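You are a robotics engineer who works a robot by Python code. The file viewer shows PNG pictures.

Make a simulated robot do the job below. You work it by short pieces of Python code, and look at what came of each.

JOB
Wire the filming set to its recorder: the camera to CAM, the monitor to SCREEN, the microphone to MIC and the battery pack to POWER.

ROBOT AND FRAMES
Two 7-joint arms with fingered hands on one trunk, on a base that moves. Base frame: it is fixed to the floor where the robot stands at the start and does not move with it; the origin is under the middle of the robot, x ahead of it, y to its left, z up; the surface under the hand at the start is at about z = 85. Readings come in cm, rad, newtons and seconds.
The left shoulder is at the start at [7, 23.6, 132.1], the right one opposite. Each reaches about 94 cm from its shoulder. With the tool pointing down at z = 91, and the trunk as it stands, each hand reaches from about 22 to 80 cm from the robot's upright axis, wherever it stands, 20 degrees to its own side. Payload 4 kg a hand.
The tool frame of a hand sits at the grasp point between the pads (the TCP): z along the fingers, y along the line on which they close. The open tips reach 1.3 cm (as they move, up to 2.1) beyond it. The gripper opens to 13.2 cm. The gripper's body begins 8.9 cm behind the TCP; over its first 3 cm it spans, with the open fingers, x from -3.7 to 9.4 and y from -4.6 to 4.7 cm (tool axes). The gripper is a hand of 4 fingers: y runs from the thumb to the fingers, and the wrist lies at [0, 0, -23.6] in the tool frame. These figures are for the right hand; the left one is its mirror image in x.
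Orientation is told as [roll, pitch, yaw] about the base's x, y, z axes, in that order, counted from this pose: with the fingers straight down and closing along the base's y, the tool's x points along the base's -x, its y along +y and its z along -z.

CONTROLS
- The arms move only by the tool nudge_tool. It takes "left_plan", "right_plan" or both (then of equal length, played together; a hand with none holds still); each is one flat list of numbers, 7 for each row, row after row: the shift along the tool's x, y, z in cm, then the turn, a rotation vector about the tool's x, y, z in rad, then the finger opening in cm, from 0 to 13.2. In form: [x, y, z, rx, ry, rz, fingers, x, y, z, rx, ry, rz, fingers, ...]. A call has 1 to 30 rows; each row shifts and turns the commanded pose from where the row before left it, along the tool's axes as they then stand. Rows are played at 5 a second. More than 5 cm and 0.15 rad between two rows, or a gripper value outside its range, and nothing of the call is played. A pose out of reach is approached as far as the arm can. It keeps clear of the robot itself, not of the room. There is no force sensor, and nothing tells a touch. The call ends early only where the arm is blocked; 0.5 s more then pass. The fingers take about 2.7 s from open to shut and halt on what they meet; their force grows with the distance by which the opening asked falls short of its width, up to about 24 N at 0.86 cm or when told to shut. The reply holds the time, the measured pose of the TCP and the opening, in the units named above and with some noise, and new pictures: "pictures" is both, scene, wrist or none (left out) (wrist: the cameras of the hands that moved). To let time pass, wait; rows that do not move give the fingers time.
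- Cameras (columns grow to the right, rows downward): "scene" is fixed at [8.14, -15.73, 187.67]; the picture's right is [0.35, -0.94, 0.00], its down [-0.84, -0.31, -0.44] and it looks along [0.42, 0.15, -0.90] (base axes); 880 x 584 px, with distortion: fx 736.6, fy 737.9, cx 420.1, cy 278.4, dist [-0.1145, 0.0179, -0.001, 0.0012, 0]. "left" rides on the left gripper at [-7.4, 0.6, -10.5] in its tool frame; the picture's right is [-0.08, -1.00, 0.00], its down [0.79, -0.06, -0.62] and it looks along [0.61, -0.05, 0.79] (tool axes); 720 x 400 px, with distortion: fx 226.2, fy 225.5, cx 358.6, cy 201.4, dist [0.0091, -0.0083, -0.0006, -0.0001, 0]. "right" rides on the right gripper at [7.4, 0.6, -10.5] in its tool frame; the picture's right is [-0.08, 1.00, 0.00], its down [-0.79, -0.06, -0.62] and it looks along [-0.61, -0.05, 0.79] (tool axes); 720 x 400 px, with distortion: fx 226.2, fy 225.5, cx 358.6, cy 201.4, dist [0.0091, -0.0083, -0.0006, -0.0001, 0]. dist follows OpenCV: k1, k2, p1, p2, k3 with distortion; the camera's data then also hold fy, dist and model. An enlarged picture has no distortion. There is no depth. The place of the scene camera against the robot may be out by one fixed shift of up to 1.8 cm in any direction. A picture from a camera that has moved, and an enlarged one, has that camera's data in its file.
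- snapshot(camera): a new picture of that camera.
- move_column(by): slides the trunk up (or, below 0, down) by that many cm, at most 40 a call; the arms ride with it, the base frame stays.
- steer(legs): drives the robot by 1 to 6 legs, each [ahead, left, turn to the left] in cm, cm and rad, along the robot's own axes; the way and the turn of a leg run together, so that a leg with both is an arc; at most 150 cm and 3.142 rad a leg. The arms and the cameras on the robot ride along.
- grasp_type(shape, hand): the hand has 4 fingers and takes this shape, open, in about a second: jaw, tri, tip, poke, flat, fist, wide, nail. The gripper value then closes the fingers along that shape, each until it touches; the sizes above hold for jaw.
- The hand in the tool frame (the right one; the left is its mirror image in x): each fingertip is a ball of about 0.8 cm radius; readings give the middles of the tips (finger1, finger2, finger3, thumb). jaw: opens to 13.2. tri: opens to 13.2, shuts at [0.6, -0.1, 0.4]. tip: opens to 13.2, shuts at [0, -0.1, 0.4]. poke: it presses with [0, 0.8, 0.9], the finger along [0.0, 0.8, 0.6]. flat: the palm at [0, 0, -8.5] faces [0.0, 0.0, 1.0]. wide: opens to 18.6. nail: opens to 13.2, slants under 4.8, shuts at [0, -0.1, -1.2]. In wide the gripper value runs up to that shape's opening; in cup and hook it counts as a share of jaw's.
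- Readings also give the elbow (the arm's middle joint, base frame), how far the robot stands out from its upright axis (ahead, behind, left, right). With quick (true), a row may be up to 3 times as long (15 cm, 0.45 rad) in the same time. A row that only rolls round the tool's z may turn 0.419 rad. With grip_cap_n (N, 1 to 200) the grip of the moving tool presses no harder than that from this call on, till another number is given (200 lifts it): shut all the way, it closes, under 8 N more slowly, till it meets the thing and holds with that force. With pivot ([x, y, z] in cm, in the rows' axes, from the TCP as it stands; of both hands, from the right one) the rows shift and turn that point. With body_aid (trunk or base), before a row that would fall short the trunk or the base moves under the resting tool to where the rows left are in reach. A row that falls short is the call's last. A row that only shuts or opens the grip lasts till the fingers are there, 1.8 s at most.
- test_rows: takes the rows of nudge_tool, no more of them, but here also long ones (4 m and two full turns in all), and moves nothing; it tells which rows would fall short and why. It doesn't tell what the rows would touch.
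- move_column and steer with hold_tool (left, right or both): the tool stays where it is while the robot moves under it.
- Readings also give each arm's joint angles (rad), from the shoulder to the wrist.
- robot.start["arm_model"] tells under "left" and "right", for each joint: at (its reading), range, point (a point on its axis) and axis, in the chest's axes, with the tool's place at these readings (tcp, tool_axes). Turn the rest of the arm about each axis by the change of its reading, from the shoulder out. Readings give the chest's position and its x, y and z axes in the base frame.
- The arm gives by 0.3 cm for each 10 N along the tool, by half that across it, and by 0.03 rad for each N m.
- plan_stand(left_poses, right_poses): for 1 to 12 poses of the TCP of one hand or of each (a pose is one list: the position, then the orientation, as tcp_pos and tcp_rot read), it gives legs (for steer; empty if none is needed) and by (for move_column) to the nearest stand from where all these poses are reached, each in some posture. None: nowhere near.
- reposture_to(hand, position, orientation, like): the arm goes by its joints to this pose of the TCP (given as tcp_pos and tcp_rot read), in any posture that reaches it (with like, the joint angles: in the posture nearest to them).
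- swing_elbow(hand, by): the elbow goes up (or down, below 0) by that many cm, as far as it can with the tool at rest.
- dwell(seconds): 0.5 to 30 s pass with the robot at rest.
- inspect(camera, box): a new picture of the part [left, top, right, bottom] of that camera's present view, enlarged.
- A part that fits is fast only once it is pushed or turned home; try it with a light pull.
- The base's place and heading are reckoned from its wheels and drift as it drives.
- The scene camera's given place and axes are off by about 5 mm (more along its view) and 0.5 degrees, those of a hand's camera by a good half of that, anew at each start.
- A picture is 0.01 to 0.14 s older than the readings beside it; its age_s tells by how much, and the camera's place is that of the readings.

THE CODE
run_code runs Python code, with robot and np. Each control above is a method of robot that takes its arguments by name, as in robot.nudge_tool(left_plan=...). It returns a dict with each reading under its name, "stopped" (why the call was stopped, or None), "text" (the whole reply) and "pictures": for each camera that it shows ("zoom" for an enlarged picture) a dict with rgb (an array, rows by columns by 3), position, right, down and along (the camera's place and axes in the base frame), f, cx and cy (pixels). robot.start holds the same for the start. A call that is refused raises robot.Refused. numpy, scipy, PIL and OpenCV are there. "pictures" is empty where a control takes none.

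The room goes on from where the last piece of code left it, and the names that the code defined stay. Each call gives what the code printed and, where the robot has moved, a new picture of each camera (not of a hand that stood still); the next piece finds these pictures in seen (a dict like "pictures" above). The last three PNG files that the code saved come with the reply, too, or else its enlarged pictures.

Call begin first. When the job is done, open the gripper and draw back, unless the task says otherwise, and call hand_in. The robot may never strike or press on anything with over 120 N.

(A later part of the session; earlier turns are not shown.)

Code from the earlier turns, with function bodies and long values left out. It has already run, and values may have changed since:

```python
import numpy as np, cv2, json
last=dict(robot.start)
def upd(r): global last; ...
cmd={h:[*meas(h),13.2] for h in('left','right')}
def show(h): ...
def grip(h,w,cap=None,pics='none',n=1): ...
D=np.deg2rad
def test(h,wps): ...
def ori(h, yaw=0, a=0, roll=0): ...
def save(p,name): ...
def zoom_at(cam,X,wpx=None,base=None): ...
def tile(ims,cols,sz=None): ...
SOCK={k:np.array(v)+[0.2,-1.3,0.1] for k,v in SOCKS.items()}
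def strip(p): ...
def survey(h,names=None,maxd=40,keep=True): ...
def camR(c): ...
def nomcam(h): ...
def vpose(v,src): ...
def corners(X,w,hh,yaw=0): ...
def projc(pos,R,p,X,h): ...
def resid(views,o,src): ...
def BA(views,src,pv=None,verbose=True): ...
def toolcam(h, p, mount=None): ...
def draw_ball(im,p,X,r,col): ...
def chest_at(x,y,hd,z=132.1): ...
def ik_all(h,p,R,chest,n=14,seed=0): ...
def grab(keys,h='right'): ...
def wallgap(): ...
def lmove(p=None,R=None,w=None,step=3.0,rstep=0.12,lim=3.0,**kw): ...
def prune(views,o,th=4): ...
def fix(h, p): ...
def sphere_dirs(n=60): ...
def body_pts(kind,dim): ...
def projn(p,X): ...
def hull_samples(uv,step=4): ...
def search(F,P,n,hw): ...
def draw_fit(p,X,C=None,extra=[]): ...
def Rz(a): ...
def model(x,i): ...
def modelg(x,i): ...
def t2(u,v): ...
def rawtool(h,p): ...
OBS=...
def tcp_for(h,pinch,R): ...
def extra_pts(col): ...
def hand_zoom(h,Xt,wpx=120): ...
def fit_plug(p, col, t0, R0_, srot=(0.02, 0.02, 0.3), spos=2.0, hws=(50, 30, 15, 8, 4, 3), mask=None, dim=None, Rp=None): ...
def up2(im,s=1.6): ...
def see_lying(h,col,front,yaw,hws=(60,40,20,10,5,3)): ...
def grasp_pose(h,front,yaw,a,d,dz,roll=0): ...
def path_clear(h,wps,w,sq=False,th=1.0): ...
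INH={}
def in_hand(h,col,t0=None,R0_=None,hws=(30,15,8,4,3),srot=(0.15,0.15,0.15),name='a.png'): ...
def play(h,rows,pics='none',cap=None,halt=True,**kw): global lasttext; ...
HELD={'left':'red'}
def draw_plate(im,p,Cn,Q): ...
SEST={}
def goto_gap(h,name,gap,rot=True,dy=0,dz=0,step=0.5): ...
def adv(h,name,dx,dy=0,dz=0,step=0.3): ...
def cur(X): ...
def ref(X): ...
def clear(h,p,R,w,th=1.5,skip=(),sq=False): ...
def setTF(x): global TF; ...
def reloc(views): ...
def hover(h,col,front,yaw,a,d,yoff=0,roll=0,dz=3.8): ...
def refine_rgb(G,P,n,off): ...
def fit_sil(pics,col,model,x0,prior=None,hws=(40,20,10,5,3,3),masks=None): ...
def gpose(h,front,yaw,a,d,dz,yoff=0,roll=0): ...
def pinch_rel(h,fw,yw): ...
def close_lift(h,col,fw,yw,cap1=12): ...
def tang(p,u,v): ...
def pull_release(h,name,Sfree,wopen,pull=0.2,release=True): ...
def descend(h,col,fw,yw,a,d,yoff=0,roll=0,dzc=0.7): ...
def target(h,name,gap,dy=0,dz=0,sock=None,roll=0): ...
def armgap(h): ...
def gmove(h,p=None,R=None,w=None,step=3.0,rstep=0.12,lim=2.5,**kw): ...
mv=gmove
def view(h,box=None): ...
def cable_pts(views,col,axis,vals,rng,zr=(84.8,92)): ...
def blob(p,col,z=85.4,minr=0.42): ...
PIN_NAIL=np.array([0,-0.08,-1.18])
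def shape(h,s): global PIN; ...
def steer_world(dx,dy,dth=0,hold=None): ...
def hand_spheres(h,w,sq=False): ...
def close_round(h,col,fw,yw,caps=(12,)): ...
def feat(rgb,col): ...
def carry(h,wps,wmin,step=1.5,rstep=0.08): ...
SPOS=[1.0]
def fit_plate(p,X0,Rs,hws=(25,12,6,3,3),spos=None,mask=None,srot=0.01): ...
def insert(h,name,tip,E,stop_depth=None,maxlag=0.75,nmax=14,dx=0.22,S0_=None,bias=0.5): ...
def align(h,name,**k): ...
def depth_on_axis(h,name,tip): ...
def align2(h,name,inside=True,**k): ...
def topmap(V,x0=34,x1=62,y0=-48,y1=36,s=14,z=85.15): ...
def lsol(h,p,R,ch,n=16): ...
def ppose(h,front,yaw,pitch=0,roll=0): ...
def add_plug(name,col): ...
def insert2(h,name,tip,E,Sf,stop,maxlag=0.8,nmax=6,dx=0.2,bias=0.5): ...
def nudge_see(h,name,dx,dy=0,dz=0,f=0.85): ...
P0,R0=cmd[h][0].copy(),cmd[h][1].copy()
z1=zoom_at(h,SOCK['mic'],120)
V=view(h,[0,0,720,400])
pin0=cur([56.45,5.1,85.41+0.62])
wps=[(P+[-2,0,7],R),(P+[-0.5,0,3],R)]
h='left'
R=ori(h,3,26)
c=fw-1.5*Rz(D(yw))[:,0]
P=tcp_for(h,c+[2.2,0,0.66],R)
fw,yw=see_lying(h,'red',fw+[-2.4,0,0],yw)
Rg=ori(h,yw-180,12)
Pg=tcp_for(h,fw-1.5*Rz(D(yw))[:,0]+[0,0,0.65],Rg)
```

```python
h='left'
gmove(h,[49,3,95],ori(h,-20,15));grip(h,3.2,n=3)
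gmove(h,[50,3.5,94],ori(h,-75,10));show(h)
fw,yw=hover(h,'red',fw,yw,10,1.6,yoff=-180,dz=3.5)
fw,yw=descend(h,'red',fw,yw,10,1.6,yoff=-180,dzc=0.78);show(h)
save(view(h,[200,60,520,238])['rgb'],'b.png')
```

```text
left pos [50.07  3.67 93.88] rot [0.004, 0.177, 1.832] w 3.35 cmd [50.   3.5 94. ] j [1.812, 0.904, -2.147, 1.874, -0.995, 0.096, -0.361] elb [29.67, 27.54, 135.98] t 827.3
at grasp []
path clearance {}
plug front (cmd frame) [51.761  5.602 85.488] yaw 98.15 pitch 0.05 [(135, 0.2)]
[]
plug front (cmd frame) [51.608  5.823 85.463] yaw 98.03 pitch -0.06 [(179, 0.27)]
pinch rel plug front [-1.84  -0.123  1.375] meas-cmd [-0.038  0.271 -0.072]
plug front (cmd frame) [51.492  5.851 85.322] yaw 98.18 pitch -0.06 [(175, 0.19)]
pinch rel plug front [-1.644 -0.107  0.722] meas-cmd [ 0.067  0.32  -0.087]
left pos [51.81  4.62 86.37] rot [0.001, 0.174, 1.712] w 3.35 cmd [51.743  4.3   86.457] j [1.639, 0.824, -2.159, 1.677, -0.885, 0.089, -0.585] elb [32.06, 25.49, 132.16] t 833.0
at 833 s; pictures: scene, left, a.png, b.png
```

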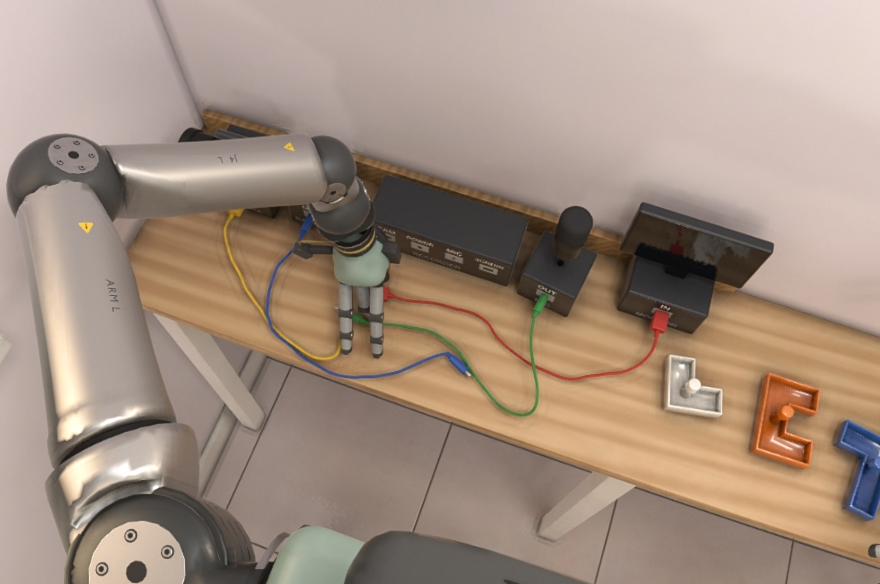

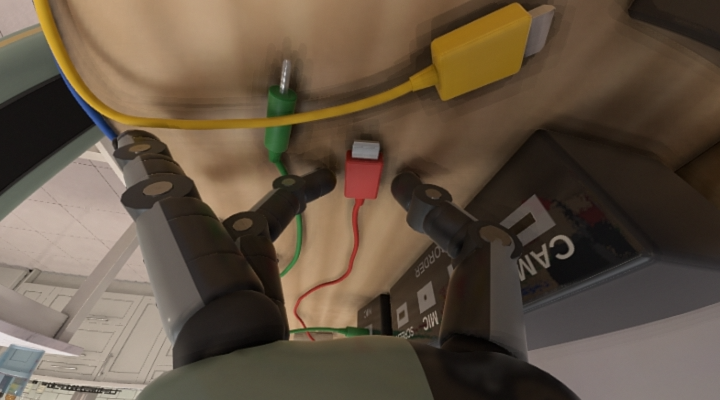

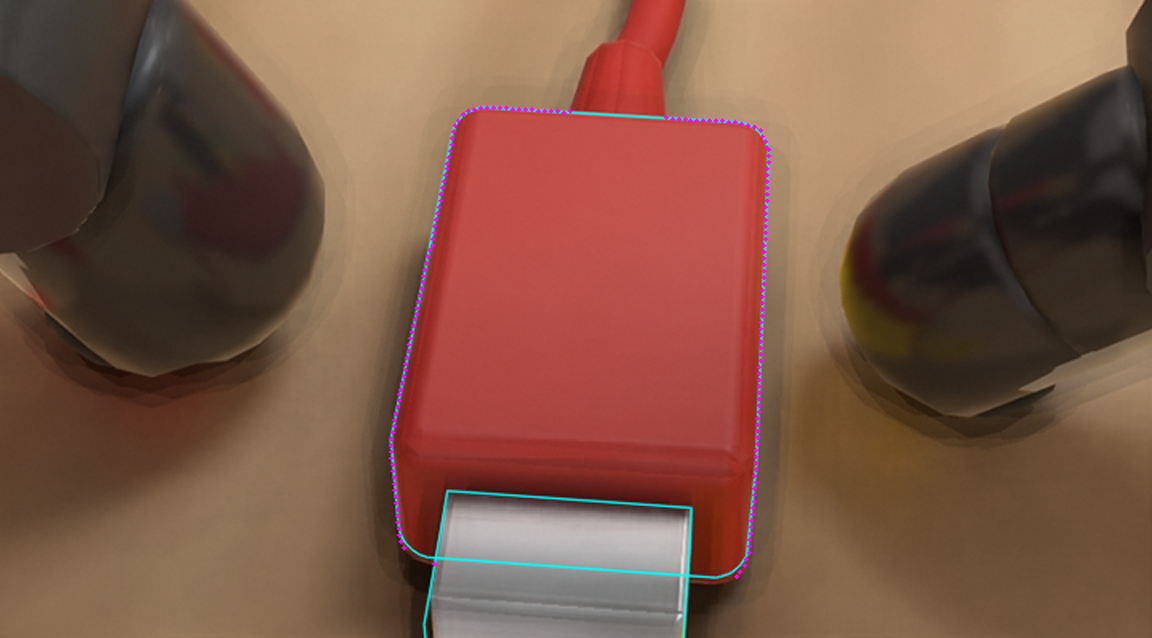

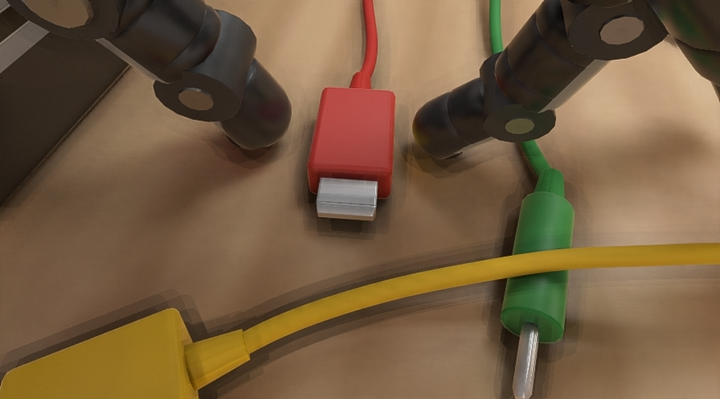

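```python
h='left'
mv(h,cmd[h][0]+[-0.08,0,-0.1],step=0.3);fw=fw+[0,0,-0.05]
HELD[h]='red';P,R=cmd[h][0],cmd[h][1];INH[h]=(R.T@(fw-P),R.T@Rz(D(yw)))
grip(h,0.9,cap=3,n=6);print(last[h+'_width'],last[h+'_fingertips'])
mv(h,cmd[h][0]+[0,-1.2,2.4],step=0.5);grip(h,0.9,cap=16,n=3);print(last[h+'_width'])
in_hand(h,'red',name=None)
wps=[ppose(h,[50.8,-2,88],92),ppose(h,[50.6,-9.3,88],84)]
path_clear(h,wps,1.6,sq=True,th=1.5)
carry(h,wps,1.3,step=1.0);in_hand(h,'red')
```

```text
1.73 [[-2.36, 9.32, -0.37], [0.0, 1.63, 0.6], [2.32, 9.26, -0.39], [-0.04, -1.79, 0.4]]
1.72
in hand [-1.34  -0.034  0.778] pinch in plug frame [-1.107 -0.029  0.836] world rpy [ -0.197 -12.097  98.92 ] [(139, 0.41)]
path clearance {}
[50.8 -2.9 89.2] w 1.72 gap 12.9 [31.42, 25.99, 132.02]
[ 50.5 -10.2  89.2] w 1.72 gap 15.6 [35.22, 21.43, 131.46]
in hand [-1.341 -0.036  0.743] pinch in plug frame [-1.11  -0.028  0.82 ] world rpy [ 0.051 -0.855 83.917] [(133, 0.19)]
at 844 s; pictures: scene, left, a.png
```

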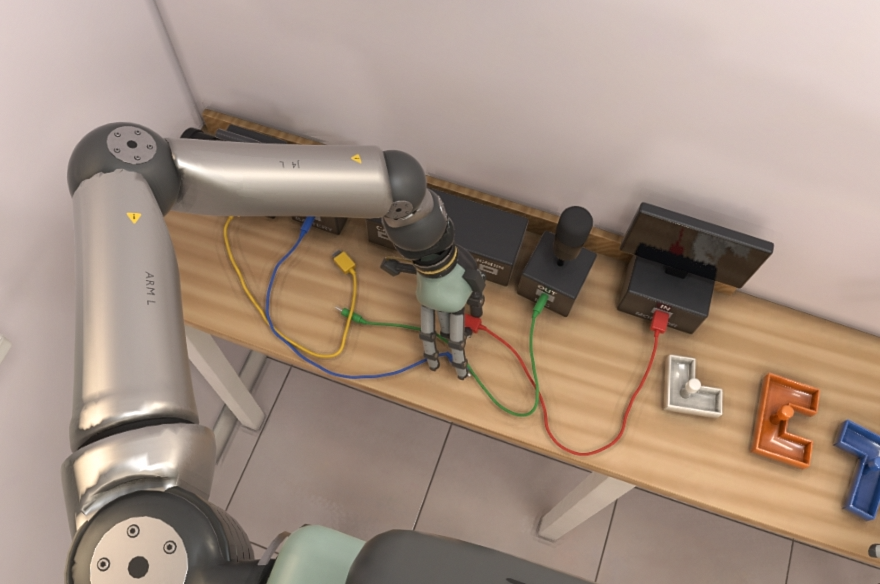

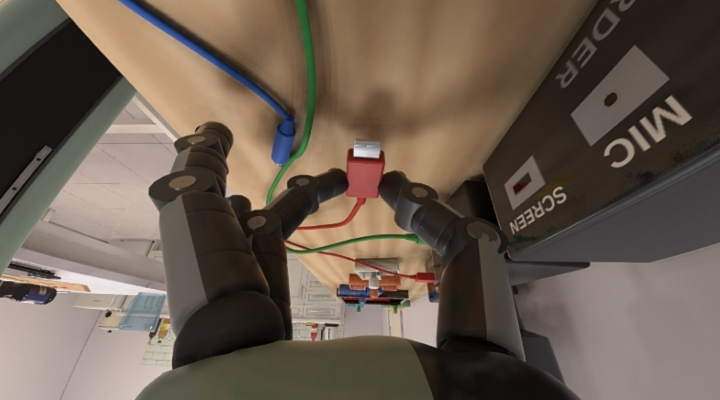

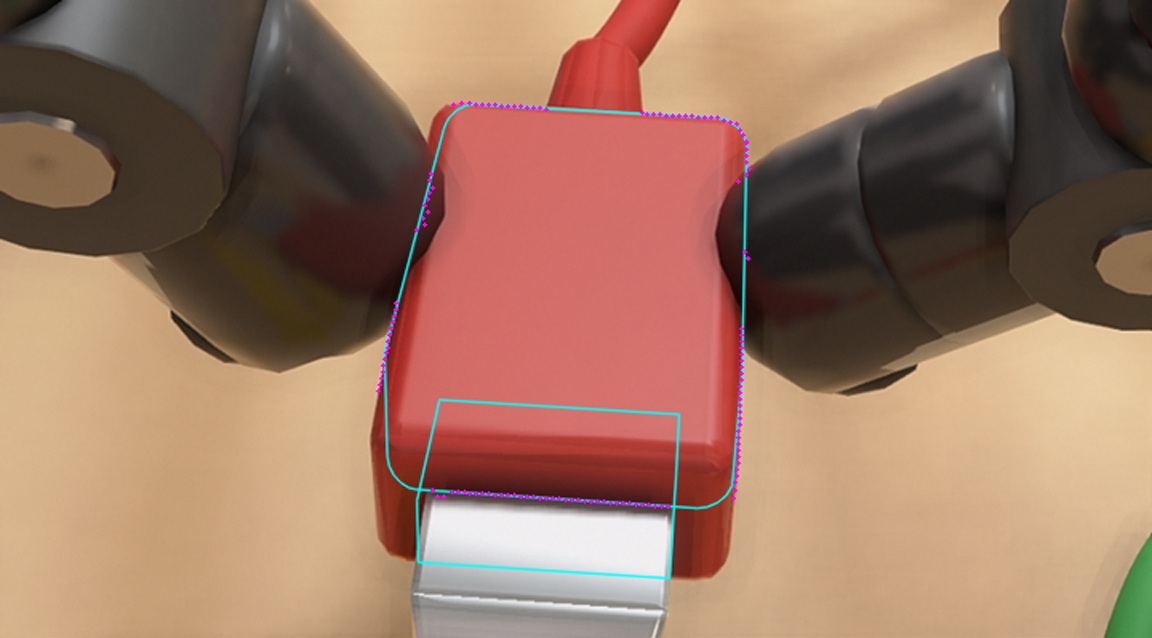

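```python
h='left'
R=ori(h,75-180,10);pin=np.array([50.9,-11.2,85.41+0.68]);P=tcp_for(h,pin,R)
print(clear(h,P,R,3.2,th=1.2))
mv(h,P+[0,0,1.8],R,step=0.8);grip(h,0.9,cap=3,n=3)
mv(h,P,R,step=0.4);show(h)
grip(h,3.0,n=3);upd(robot.dwell(seconds=1.0))
mv(h,P+[0,0.3,3],R,step=0.8)
fw,yw=see_lying(h,'red',pin+1.6*Rz(D(75))[:,0]-[0,0,.68],75)
gmove(h,[46,2,99],ori(h,-20,12));show(h)
V=view(h,[0,0,720,400]);save(topmap(V,x0=33,x1=61,y0=-28,y1=28,s=20),'a.png')
z1=zoom_at(h,cur([53.5,13,85.3]),130);z2=zoom_at(h,cur([46.7,8,85.3]),130)
save(tile([z1['rgb'][:396],z2['rgb'][:396]],2),'b.png')
```

```text
[('table', 'thumb', 0.45), ('table', 'f2', 0.43)]
left pos [ 50.7  -10.82  86.6 ] rot [0.002, 0.178, 1.307] w 1.79 cmd [ 50.842 -11.109  86.504] j [1.623, 0.471, -2.128, 1.646, -0.894, 0.115, -0.661] elb [38.52, 15.32, 131.81] t 848.0
plug front (cmd frame) [52.188 -9.48  85.329] yaw 51.26 pitch -0.14 [(169, 0.17)]
left pos [45.77  2.38 98.89] rot [0.004, 0.206, 2.795] w 2.86 cmd [46.  2. 99.] j [1.805, 0.993, -1.96, 2.199, -1.197, -0.161, 0.826] elb [27.84, 29.34, 136.21] t 858.5
at 859 s; pictures: scene, left, a.png, b.png
```

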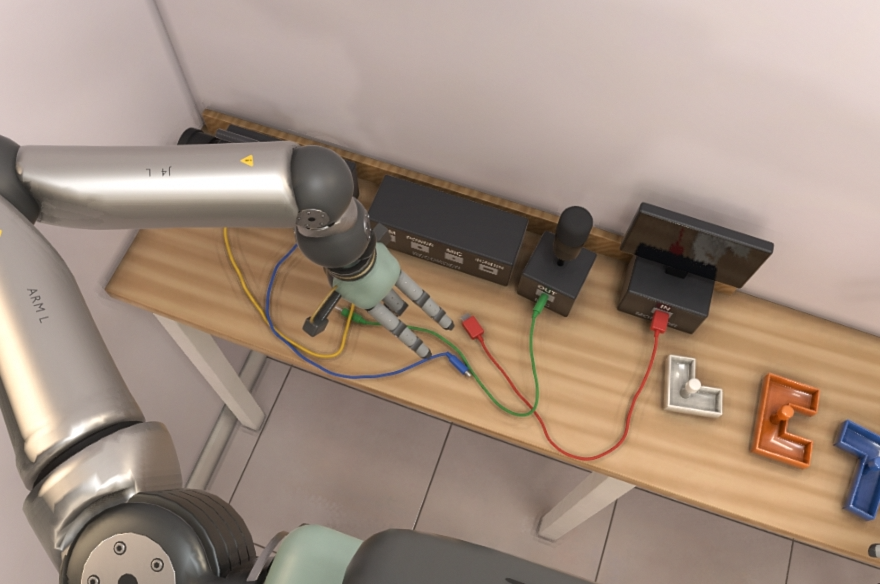

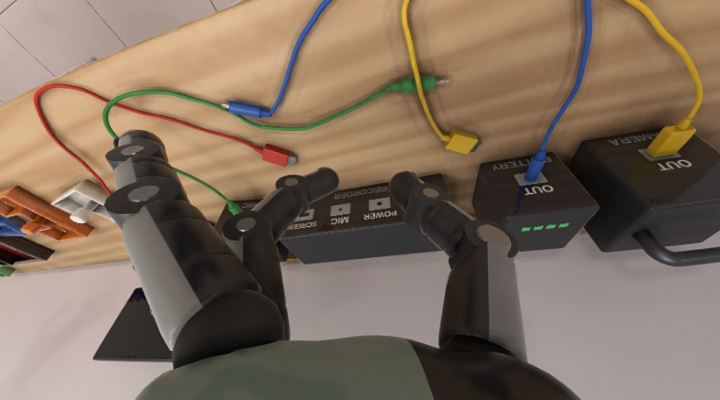

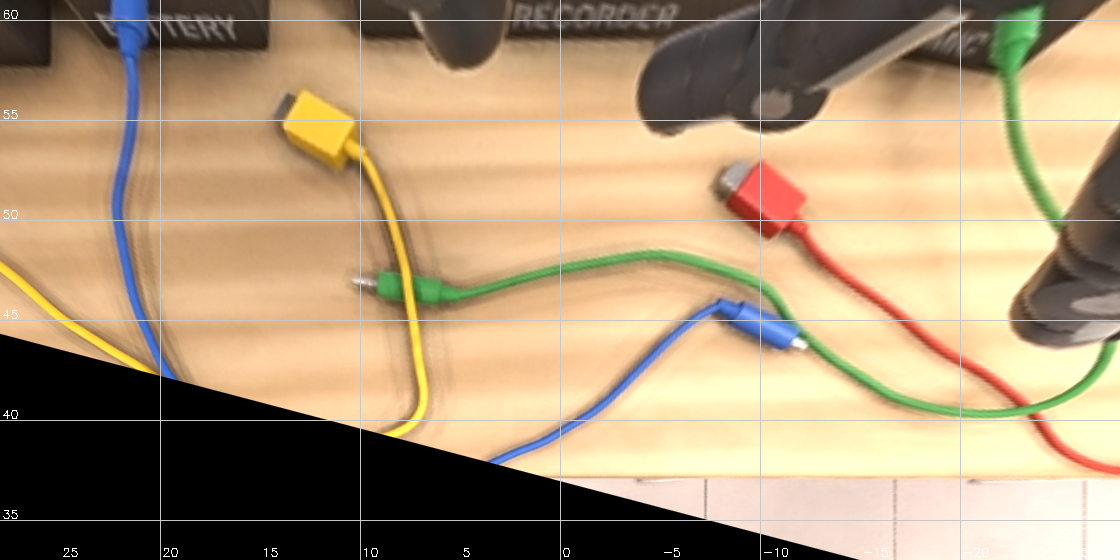

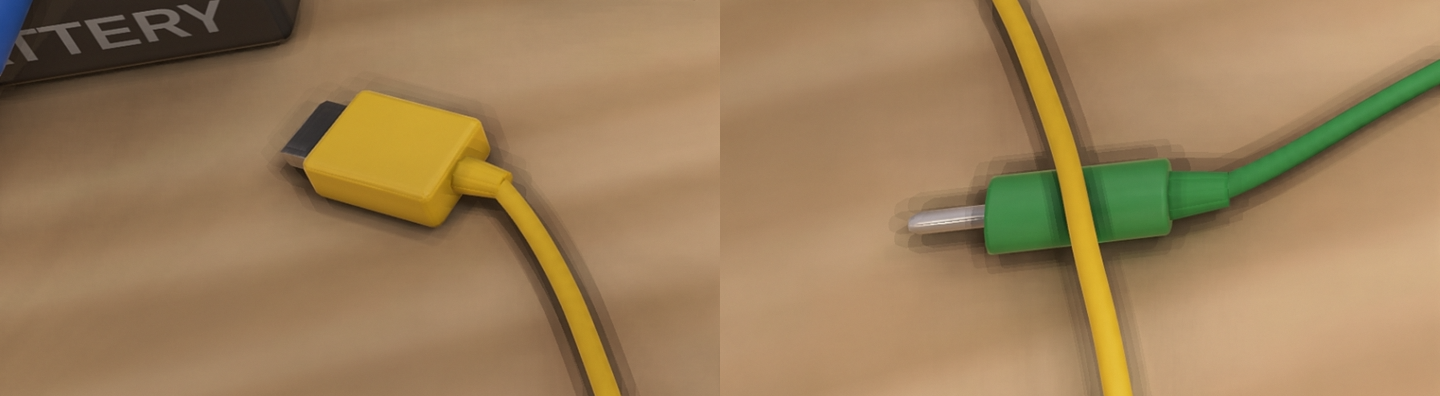

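```python
h='left'
OBS['redL']=([49,-11.5,84.82],[53.5,-7.8,86.0],0)
wl=[(np.array([50,12,106.]),ori(h,10,25)),(np.array([51,24,110.]),ori(h,40,25))];test(h,wl)
for p_,R_ in wl: gmove(h,p_,R_,lim=3.0);show(h);print(armgap(h))
h='right';PIN=PIN_NAIL
wr=[(np.array([42,-35,101.]),ori(h,60,22)),(np.array([45,-2,95.]),ori(h,82,22))];test(h,wr)
for p_,R_ in wr: gmove(h,p_,R_,w=2.3);show(h)
```

```text
every row is in reach
left fingertips at the last pose, as now bent (base frame): [[55.5, 14.8, 110.1], [52.5, 22.7, 109.5], [58.7, 17.4, 112.0], [49.5, 26.2, 109.6]]
left pos [ 49.76  12.42 105.88] rot [0.009, 0.434, -2.962] w 2.86 cmd [ 50.  12. 106.] j [1.911, 1.22, -1.885, 2.236, -1.33, -0.304, 1.164] elb [20.54, 33.39, 136.59] t 863.5
5.471809763942087
left pos [ 50.74  24.36 109.94] rot [0.002, 0.436, -2.442] w 2.86 cmd [ 51.  24. 110.] j [2.251, 1.222, -2.168, 2.028, -1.466, -0.216, 1.445] elb [18.58, 33.74, 139.93] t 867.6
5.356738642441879
every row is in reach
right fingertips at the last pose, as now bent (base frame): [[34.7, -3.0, 95.3], [42.7, -2.0, 96.1], [35.2, 1.2, 97.1], [47.8, -2.8, 96.3]]
right pos [ 42.04 -34.81 101.02] rot [0.002, -0.381, 1.039] w 2.32 cmd [ 42. -35. 101.] j [1.693, 0.958, -1.787, 2.342, -1.073, -0.152, 0.297] elb [28.25, -71.76, 134.2] t 872.3
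right pos [45.34 -2.04 95.2 ] rot [-0.001, -0.38, 1.43] w 2.32 cmd [45. -2. 95.] j [1.518, -0.031, -1.777, 1.531, -0.984, -0.093, 0.103] elb [40.9, -40.97, 130.47] t 877.2
at 877 s; pictures: scene, right, left
```

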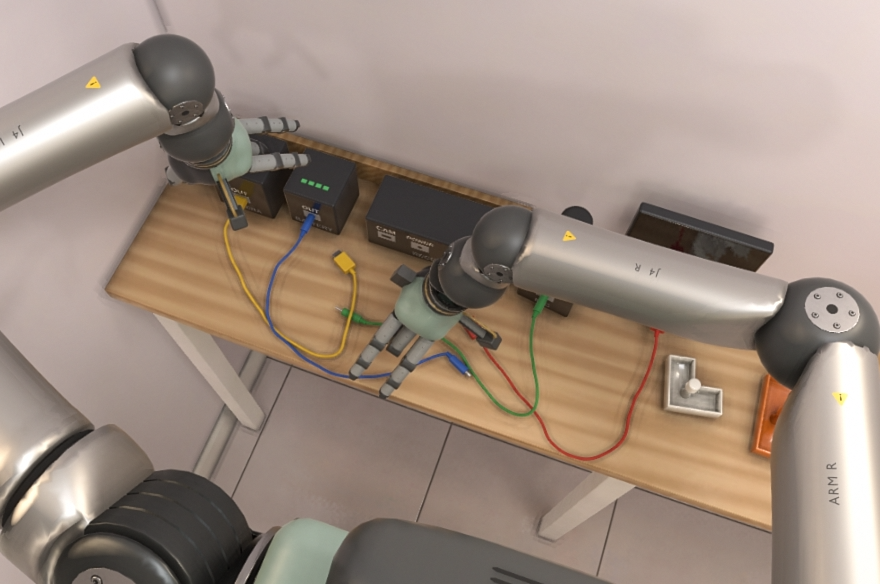

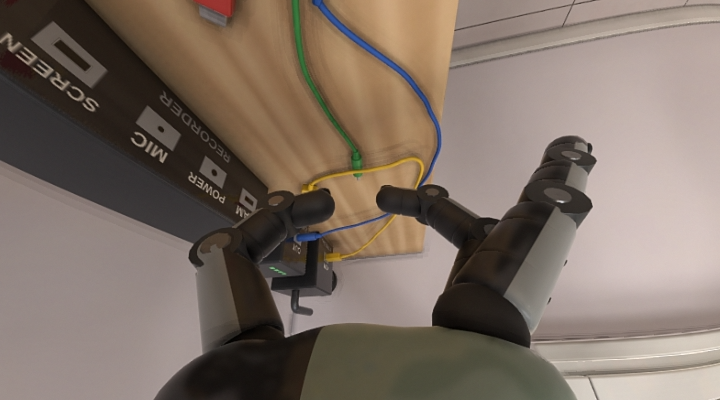

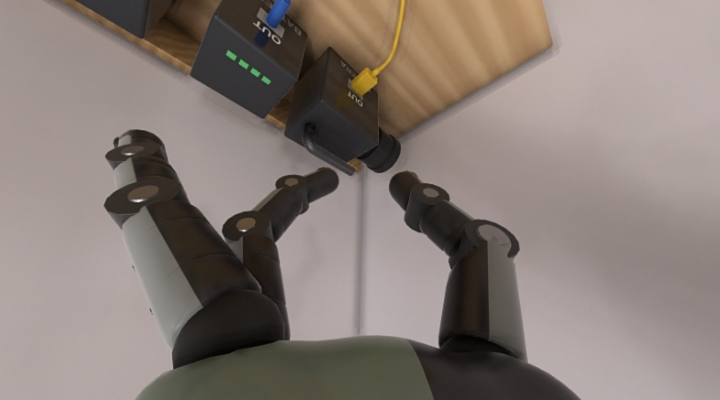

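```python
h='right';PIN=PIN_NAIL
fw,yw=hover(h,'grn',cur([46.8,9.1,85.41]),83,22,4.3,roll=3,dz=3.5);show(h)
save(view(h,[150,40,600,290])['rgb'],'b.png')
```

```text
at grasp []
path clearance {}
plug front (cmd frame) [46.792  8.639 85.327] yaw 81.14 pitch -0.18 [(101, 0.36)]
right pos [46.79  4.88 87.88] rot [0.055, -0.385, 1.425] w 2.32 cmd [46.504  4.768 87.815] j [1.375, -0.281, -1.868, 1.065, -0.888, 0.031, -0.077] elb [37.83, -32.82, 125.84] t 880.1
at 881 s; pictures: scene, right, a.png, b.png
```

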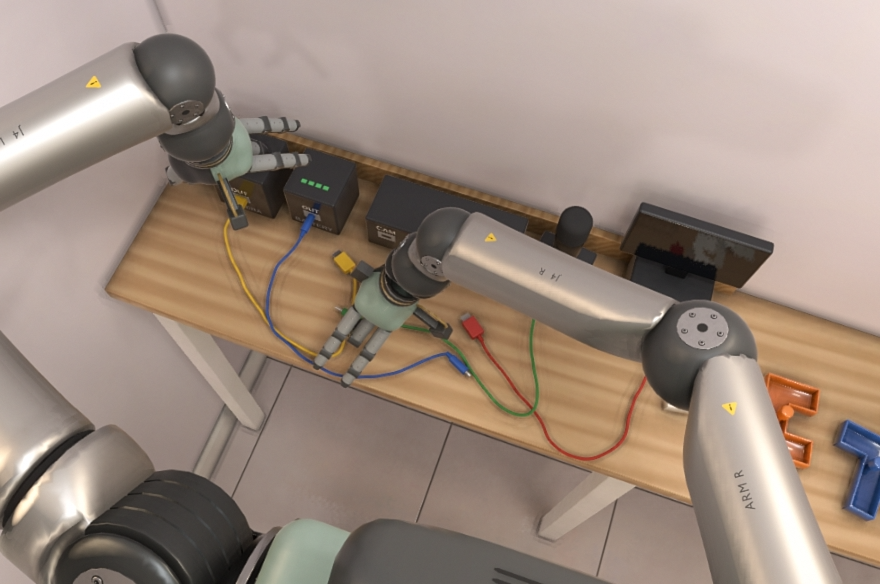

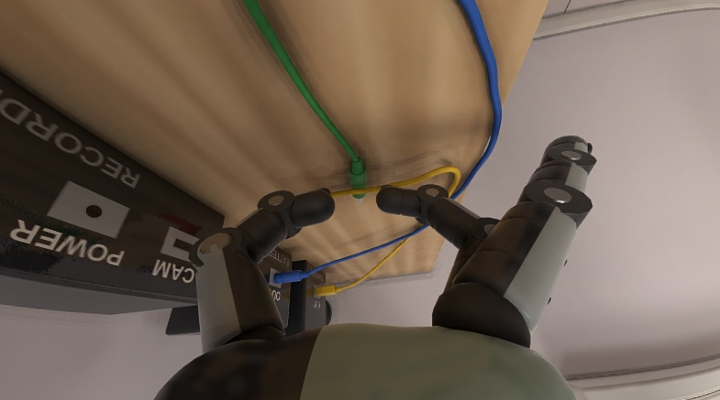

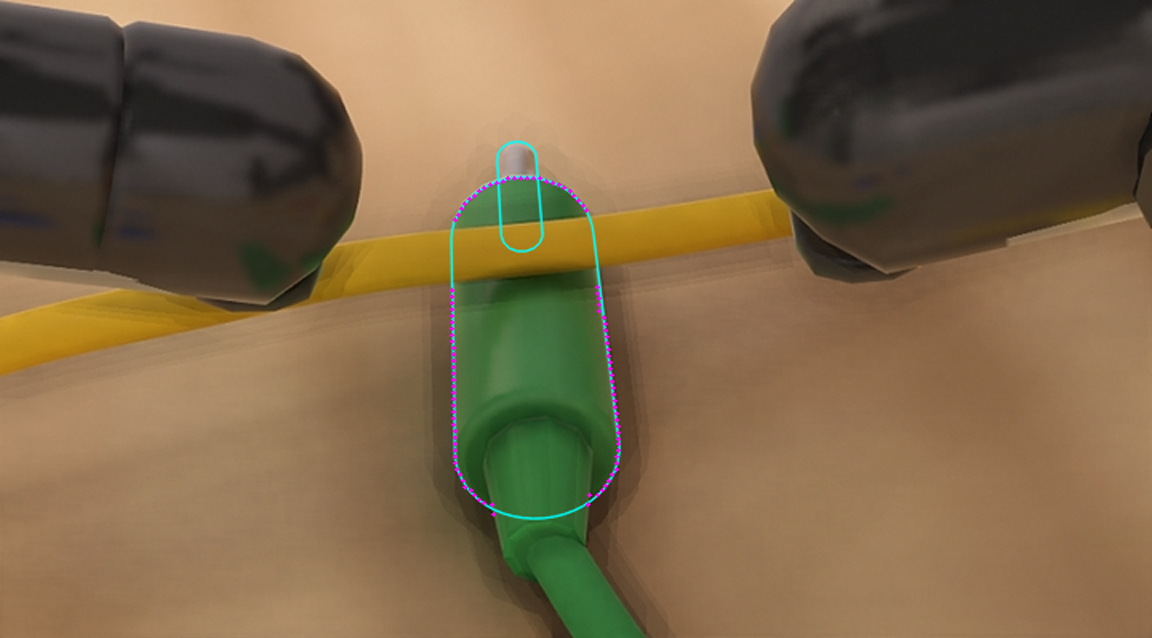

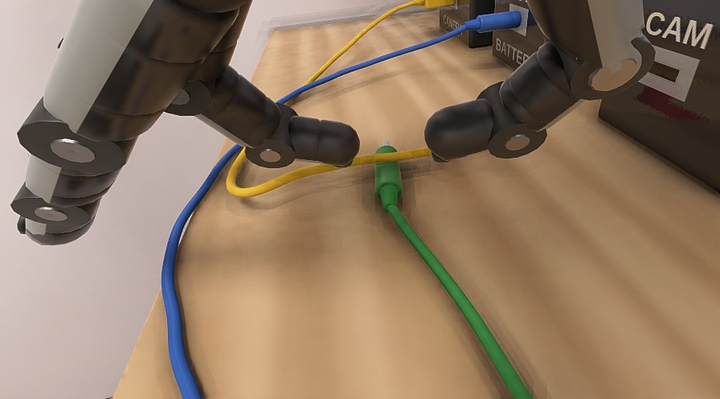

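```python
h='right'
P,R=gpose(h,fw,yw,22,4.5,2.0,roll=3);mv(h,P,R,step=1)
P,R=gpose(h,fw,yw,22,4.5,0.85,roll=3);mv(h,P,R,step=0.5)
fw,yw=see_lying(h,'grn',fw,yw,hws=(25,15,8,4,3));pinch_rel(h,fw,yw)
ims=[view(h,[150,40,600,290])['rgb']]
P,R=gpose(h,fw,yw,22,1.9,0.72,roll=3);mv(h,P,R,step=0.4)
fw,yw=see_lying(h,'grn',fw,yw,hws=(25,15,8,4,3));pinch_rel(h,fw,yw)
ims.append(view(h,[150,40,600,290])['rgb']);save(tile([i[:396] for i in ims],2),'b.png');print(last['right_fingertips'])
```

```text
plug front (cmd frame) [46.83   8.77  85.344] yaw 81.01 pitch 0.02 [(95, 0.37)]
pinch rel plug front [-4.636  0.007  0.833] meas-cmd [ 0.319 -0.01  -0.118]
plug front (cmd frame) [46.848  8.534 85.382] yaw 80.87 pitch 0.04 [(125, 0.17)]
pinch rel plug front [-1.67   0.051  0.682] meas-cmd [0.284 0.099 0.035]
[[2.26, 10.22, -1.23], [0.01, 1.93, -1.05], [-2.32, 10.28, -1.15], [0.03, -2.09, -1.32]]
at 887 s; pictures: scene, right, a.png, b.png
```

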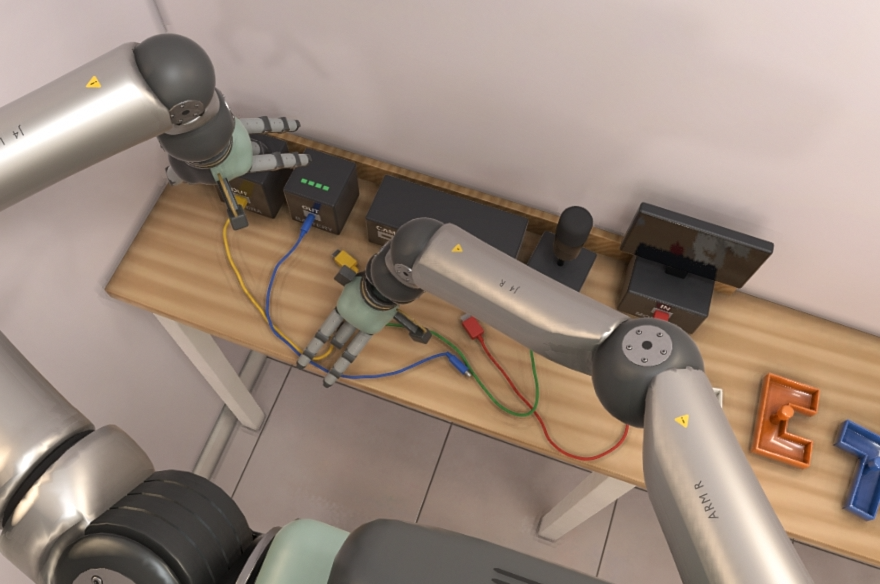

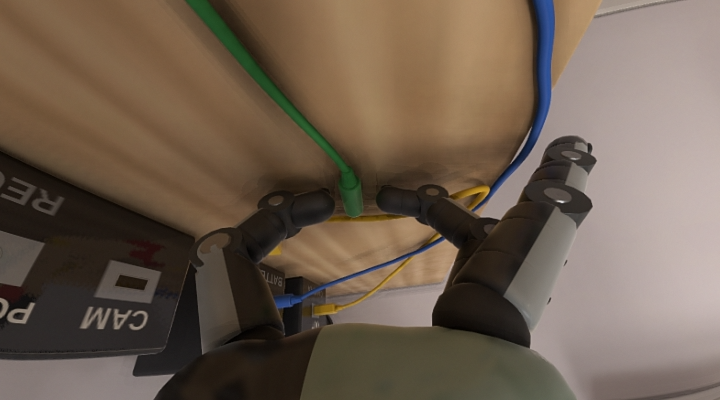

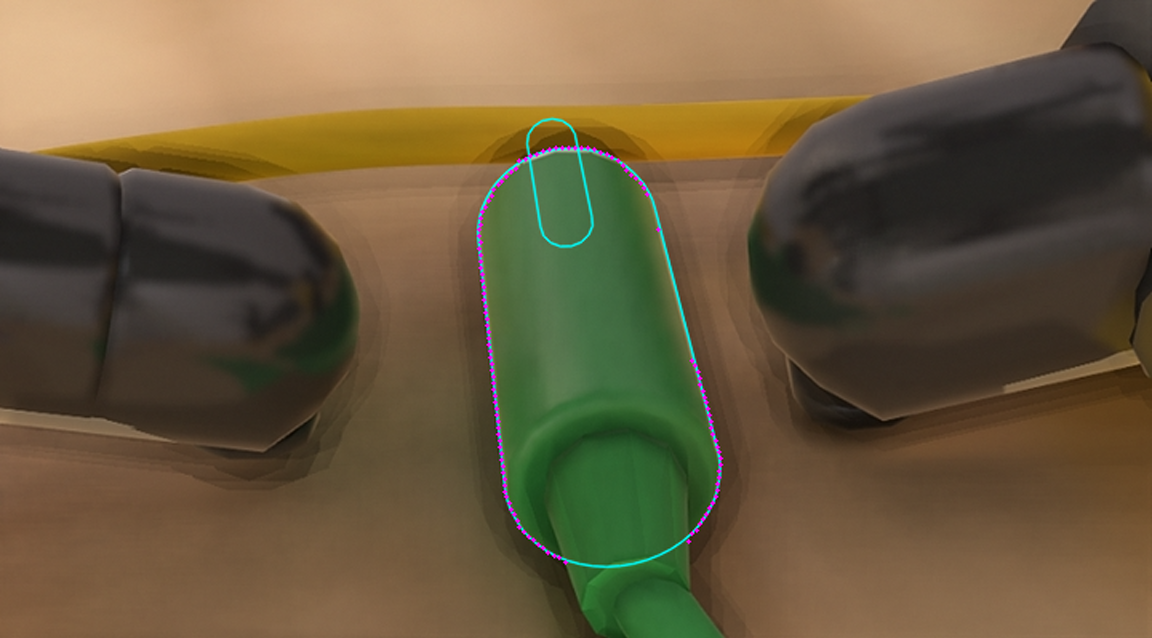

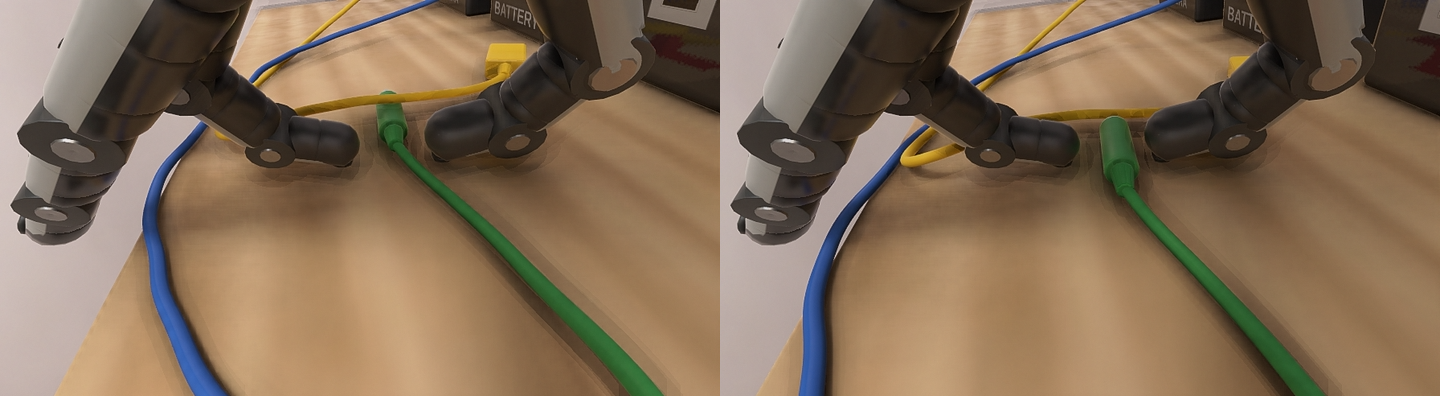

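```python
h='right'
P,R=gpose(h,fw,yw,22,2.0,0.36,roll=3);mv(h,P,R,step=0.3)
fw,yw=see_lying(h,'grn',fw,yw,hws=(25,15,8,4,3));v=pinch_rel(h,fw,yw)
HELD[h]='grn';INH[h]=(cmd[h][1].T@(fw-cmd[h][0]),cmd[h][1].T@Rz(D(yw)))
grip(h,0,cap=5,n=6);print(last[h+'_width'],last[h+'_fingertips'])
ims=[in_hand(h,'grn',name=None)[2][:396]]
b=-Rz(D(yw))[:,0]
mv(h,cmd[h][0]+0.6*b+[0,0,0.7],step=0.4);mv(h,cmd[h][0]+3.0*b+[0,0,0.6],step=0.6);print(last[h+'_width'])
ims.append(in_hand(h,'grn',name=None)[2][:396])
mv(h,cmd[h][0]+0.5*b+[0,0,1.8],step=0.6);grip(h,0,cap=10,n=3);upd(robot.dwell(seconds=1));print(last[h+'_width'],last[h+'_fingertips'])
ims.append(in_hand(h,'grn',name=None)[2][:396]);save(tile(ims,2),'a.png')
```

```text
plug front (cmd frame) [46.884  8.44  85.153] yaw 81.25 pitch 0.05 [(115, 0.15)]
pinch rel plug front [-1.913  0.063  0.589] meas-cmd [0.275 0.292 0.287]
0.65 [[2.28, 9.74, -0.74], [0.0, 0.93, -1.16], [-2.31, 8.8, -0.09], [0.06, -1.46, -1.34]]
in hand [-1.629 -0.193  0.1  ] pinch in plug frame [-1.985  0.082  0.599] world rpy [ 0.002 -0.499 80.858] [(87, 0.4)]
0.6
in hand [-1.62  -0.183  0.176] pinch in plug frame [-2.015  0.08   0.637] world rpy [ 0.002  0.502 81.199] [(96, 0.6)]
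0.54 [[2.22, 8.82, -0.11], [0.0, 0.93, -1.16], [-2.28, 8.83, 0.09], [0.06, -1.46, -1.34]]
in hand [-1.652 -0.212  0.244] pinch in plug frame [-2.071  0.092  0.689] world rpy [-0.002  0.504 80.782] [(92, 0.33)]
at 897 s; pictures: scene, right, a.png
```

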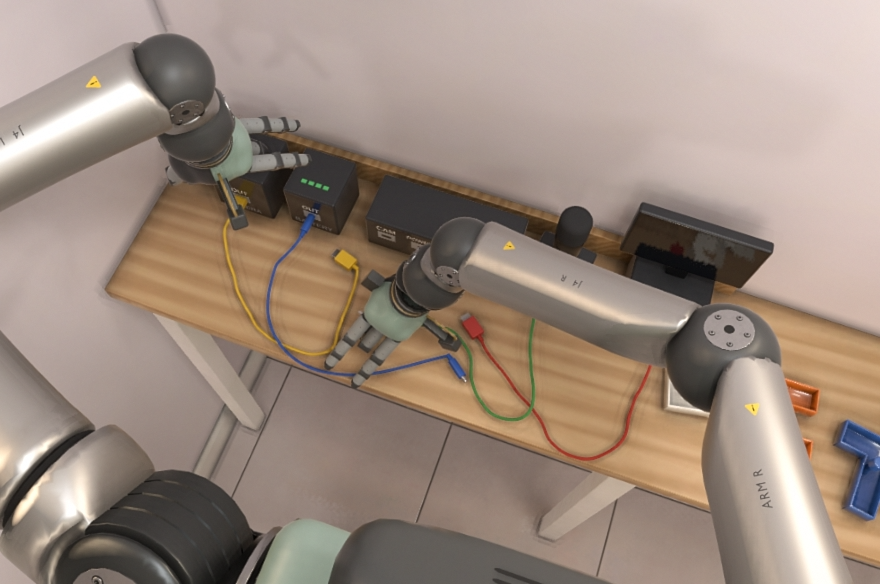

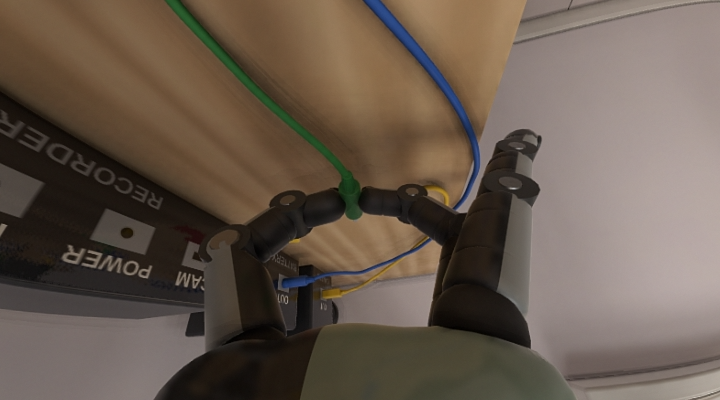

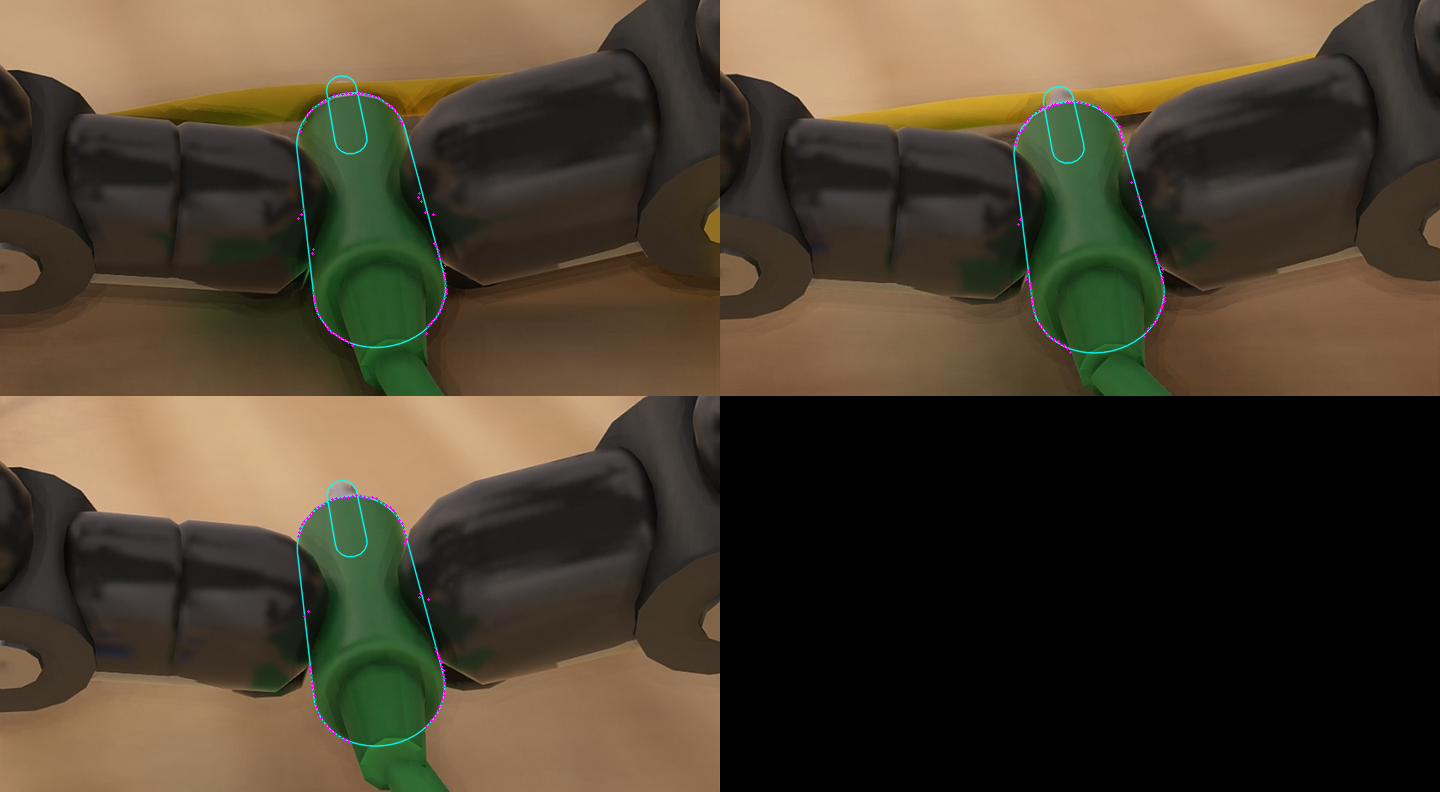

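```python
h='right'
for roll in(34,38,41,44,48):
    p_,R_=target(h,'MIC',-1.35,roll=roll);print(roll,clear(h,p_,R_,0.6,th=1.5,sq=True),clear(h,p_,R_,2.0,th=1.0))
wps=[ppose(h,[47.5,2,92],60,roll=5),ppose(h,[50,-3.5,93],15,roll=28),target(h,'MIC',3.0,dz=1.0,roll=41)]
path_clear(h,wps,0.6,sq=True,th=2);r=test(h,wps)
```

```text
34 [('rec', 'thumb', 1.09), ('rec', 'f2', 1.15), ('rec', 'f3', 0.48)] []
38 [('rec', 'thumb', 1.09), ('rec', 'f2', 1.15), ('rec', 'f3', 0.91)] []
41 [('rec', 'thumb', 1.09), ('rec', 'f2', 1.15), ('rec', 'f3', 1.21)] []
44 [('rec', 'thumb', 1.09), ('rec', 'f2', 1.15)] []
48 [('table', 'thumb', 1.27), ('rec', 'thumb', 1.09), ('rec', 'f2', 1.15)] [('table', 'thumb', 0.97)]
path clearance {('table', 'f1'): 1.69, ('redL', 'thumb'): 1.85}
every row is in reach
right fingertips at the last pose, as now bent (base frame): [[51.6, 2.8, 95.3], [53.3, -4.1, 91.1], [55.9, 1.6, 96.5], [53.2, -6.0, 89.6]]
at 897 s; pictures: scene
```

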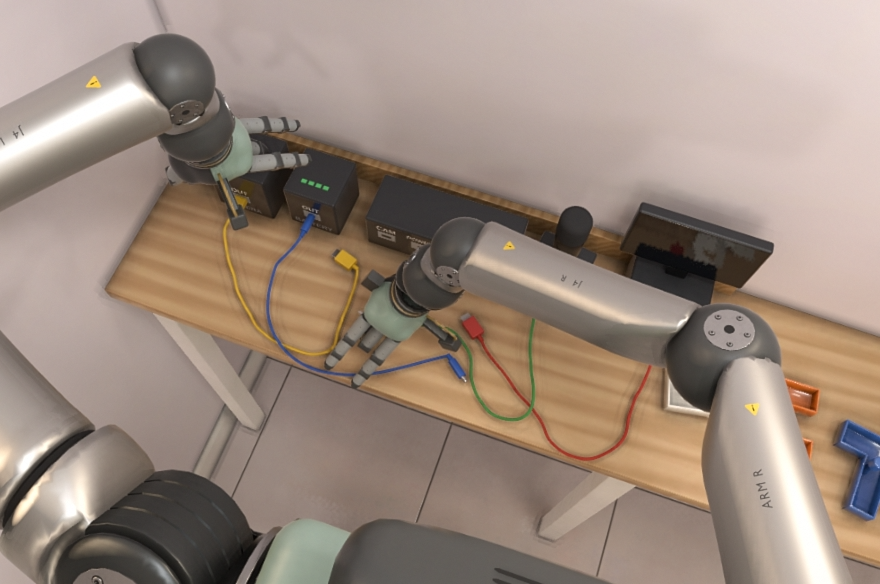

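```python
h='right'
wps=[ppose(h,[49,2,89.6],60,roll=5),ppose(h,[53,-3,90],20,roll=22),target(h,'MIC',3.0,dz=0.8,roll=39)]
path_clear(h,wps,0.6,sq=True,th=2);r=test(h,wps)
carry(h,wps,0.35)
in_hand(h,'grn',name=None)
SEST.pop((h,'MIC'),None);tip,E=align(h,'MIC')
```

```text
path clearance {('table', 'f1'): 1.47, ('redL', 'thumb'): 1.82}
every row is in reach
right fingertips at the last pose, as now bent (base frame): [[51.7, 3.0, 94.8], [53.3, -4.1, 90.9], [55.9, 1.9, 96.1], [53.2, -6.0, 89.4]]
[48.   0.7 89.2] w 0.54 gap 13.6 [39.42, -38.56, 124.19]
[51.4 -3.2 89.7] w 0.57 gap 10.9 [37.76, -46.88, 118.72]
[53.5 -4.1 89.4] w 0.57 gap 11.3 [34.29, -51.71, 113.88]
in hand [-1.596 -0.231  0.229] pinch in plug frame [-2.025  0.084  0.67 ] world rpy [38.999  1.101 -0.766] [(96, 0.56)]
tip rel socket [-2.873 -0.215  0.805] rpy [38.999  1.133 -0.079] | sock cmd [59.205 -4.395 88.744] pinch [-2.03   0.085  0.675] [(85, 0.49)] (array([36, 36, 21, 25]), 0.13)
   meas-cmd [0.182 0.146 0.134] [-0.039  0.183 -0.037] w 0.57
at 906 s; pictures: scene, right, a.png
```

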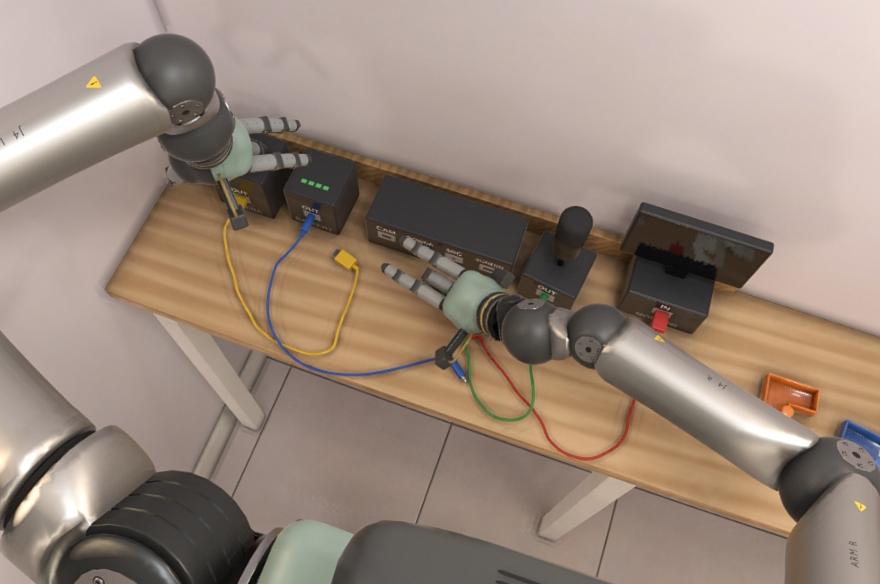

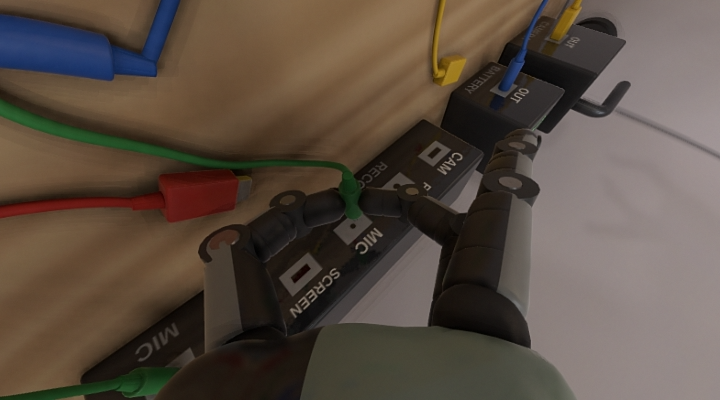

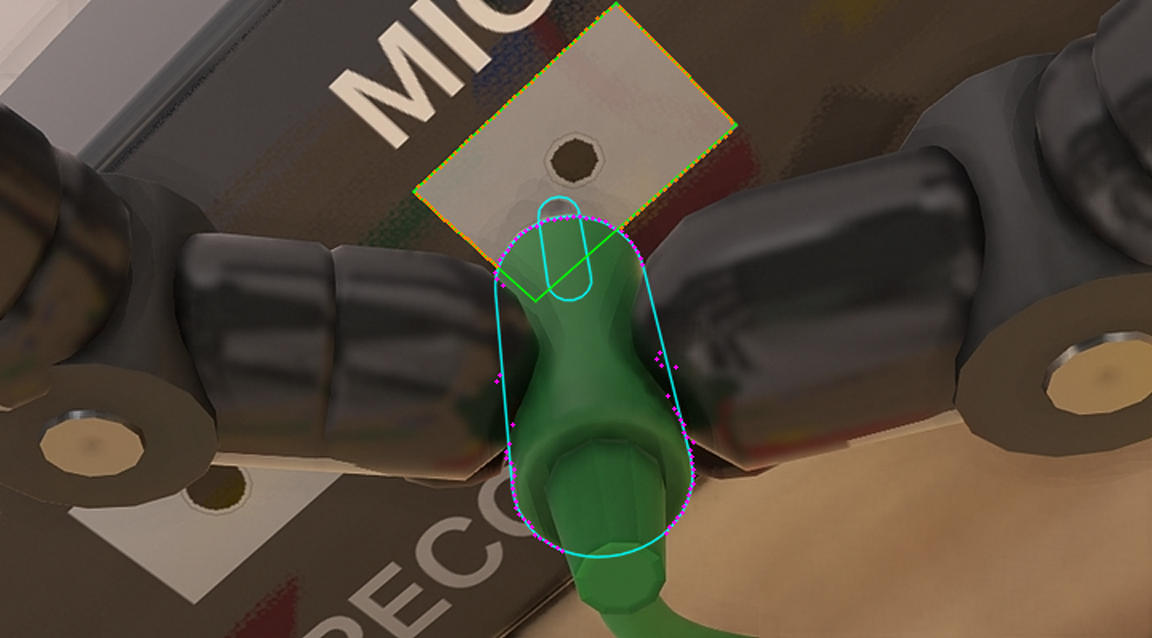

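```python
h='right';name='MIC'
goto_gap(h,name,1.4,dz=0.1);tip,E=align(h,name)
grip(h,0,cap=15,n=3);upd(robot.dwell(seconds=1))
goto_gap(h,name,0.55);tip,E=align(h,name)
```

```text
tip rel socket [-1.388  0.124 -0.028] rpy [39.007  1.088  0.776] | sock cmd [59.173 -4.476 88.816] pinch [-2.027  0.083  0.669] [(91, 0.52)] (array([32, 30,  0, 23]), 0.13)
   meas-cmd [0.214 0.093 0.055] [-0.679 -0.145 -0.283] w 0.57
tip rel socket [-0.456  0.082 -0.02 ] rpy [39.    -0.546  0.12 ] | sock cmd [59.089 -4.497 88.861] pinch [-2.033  0.045  0.707] [(88, 0.45)] (array([36, 36, 17,  0]), 0.08)
   meas-cmd [ 0.149 -0.031  0.04 ] [ 0.01  -0.004 -0.258] w 0.44
at 911 s; pictures: scene, right, a.png
```

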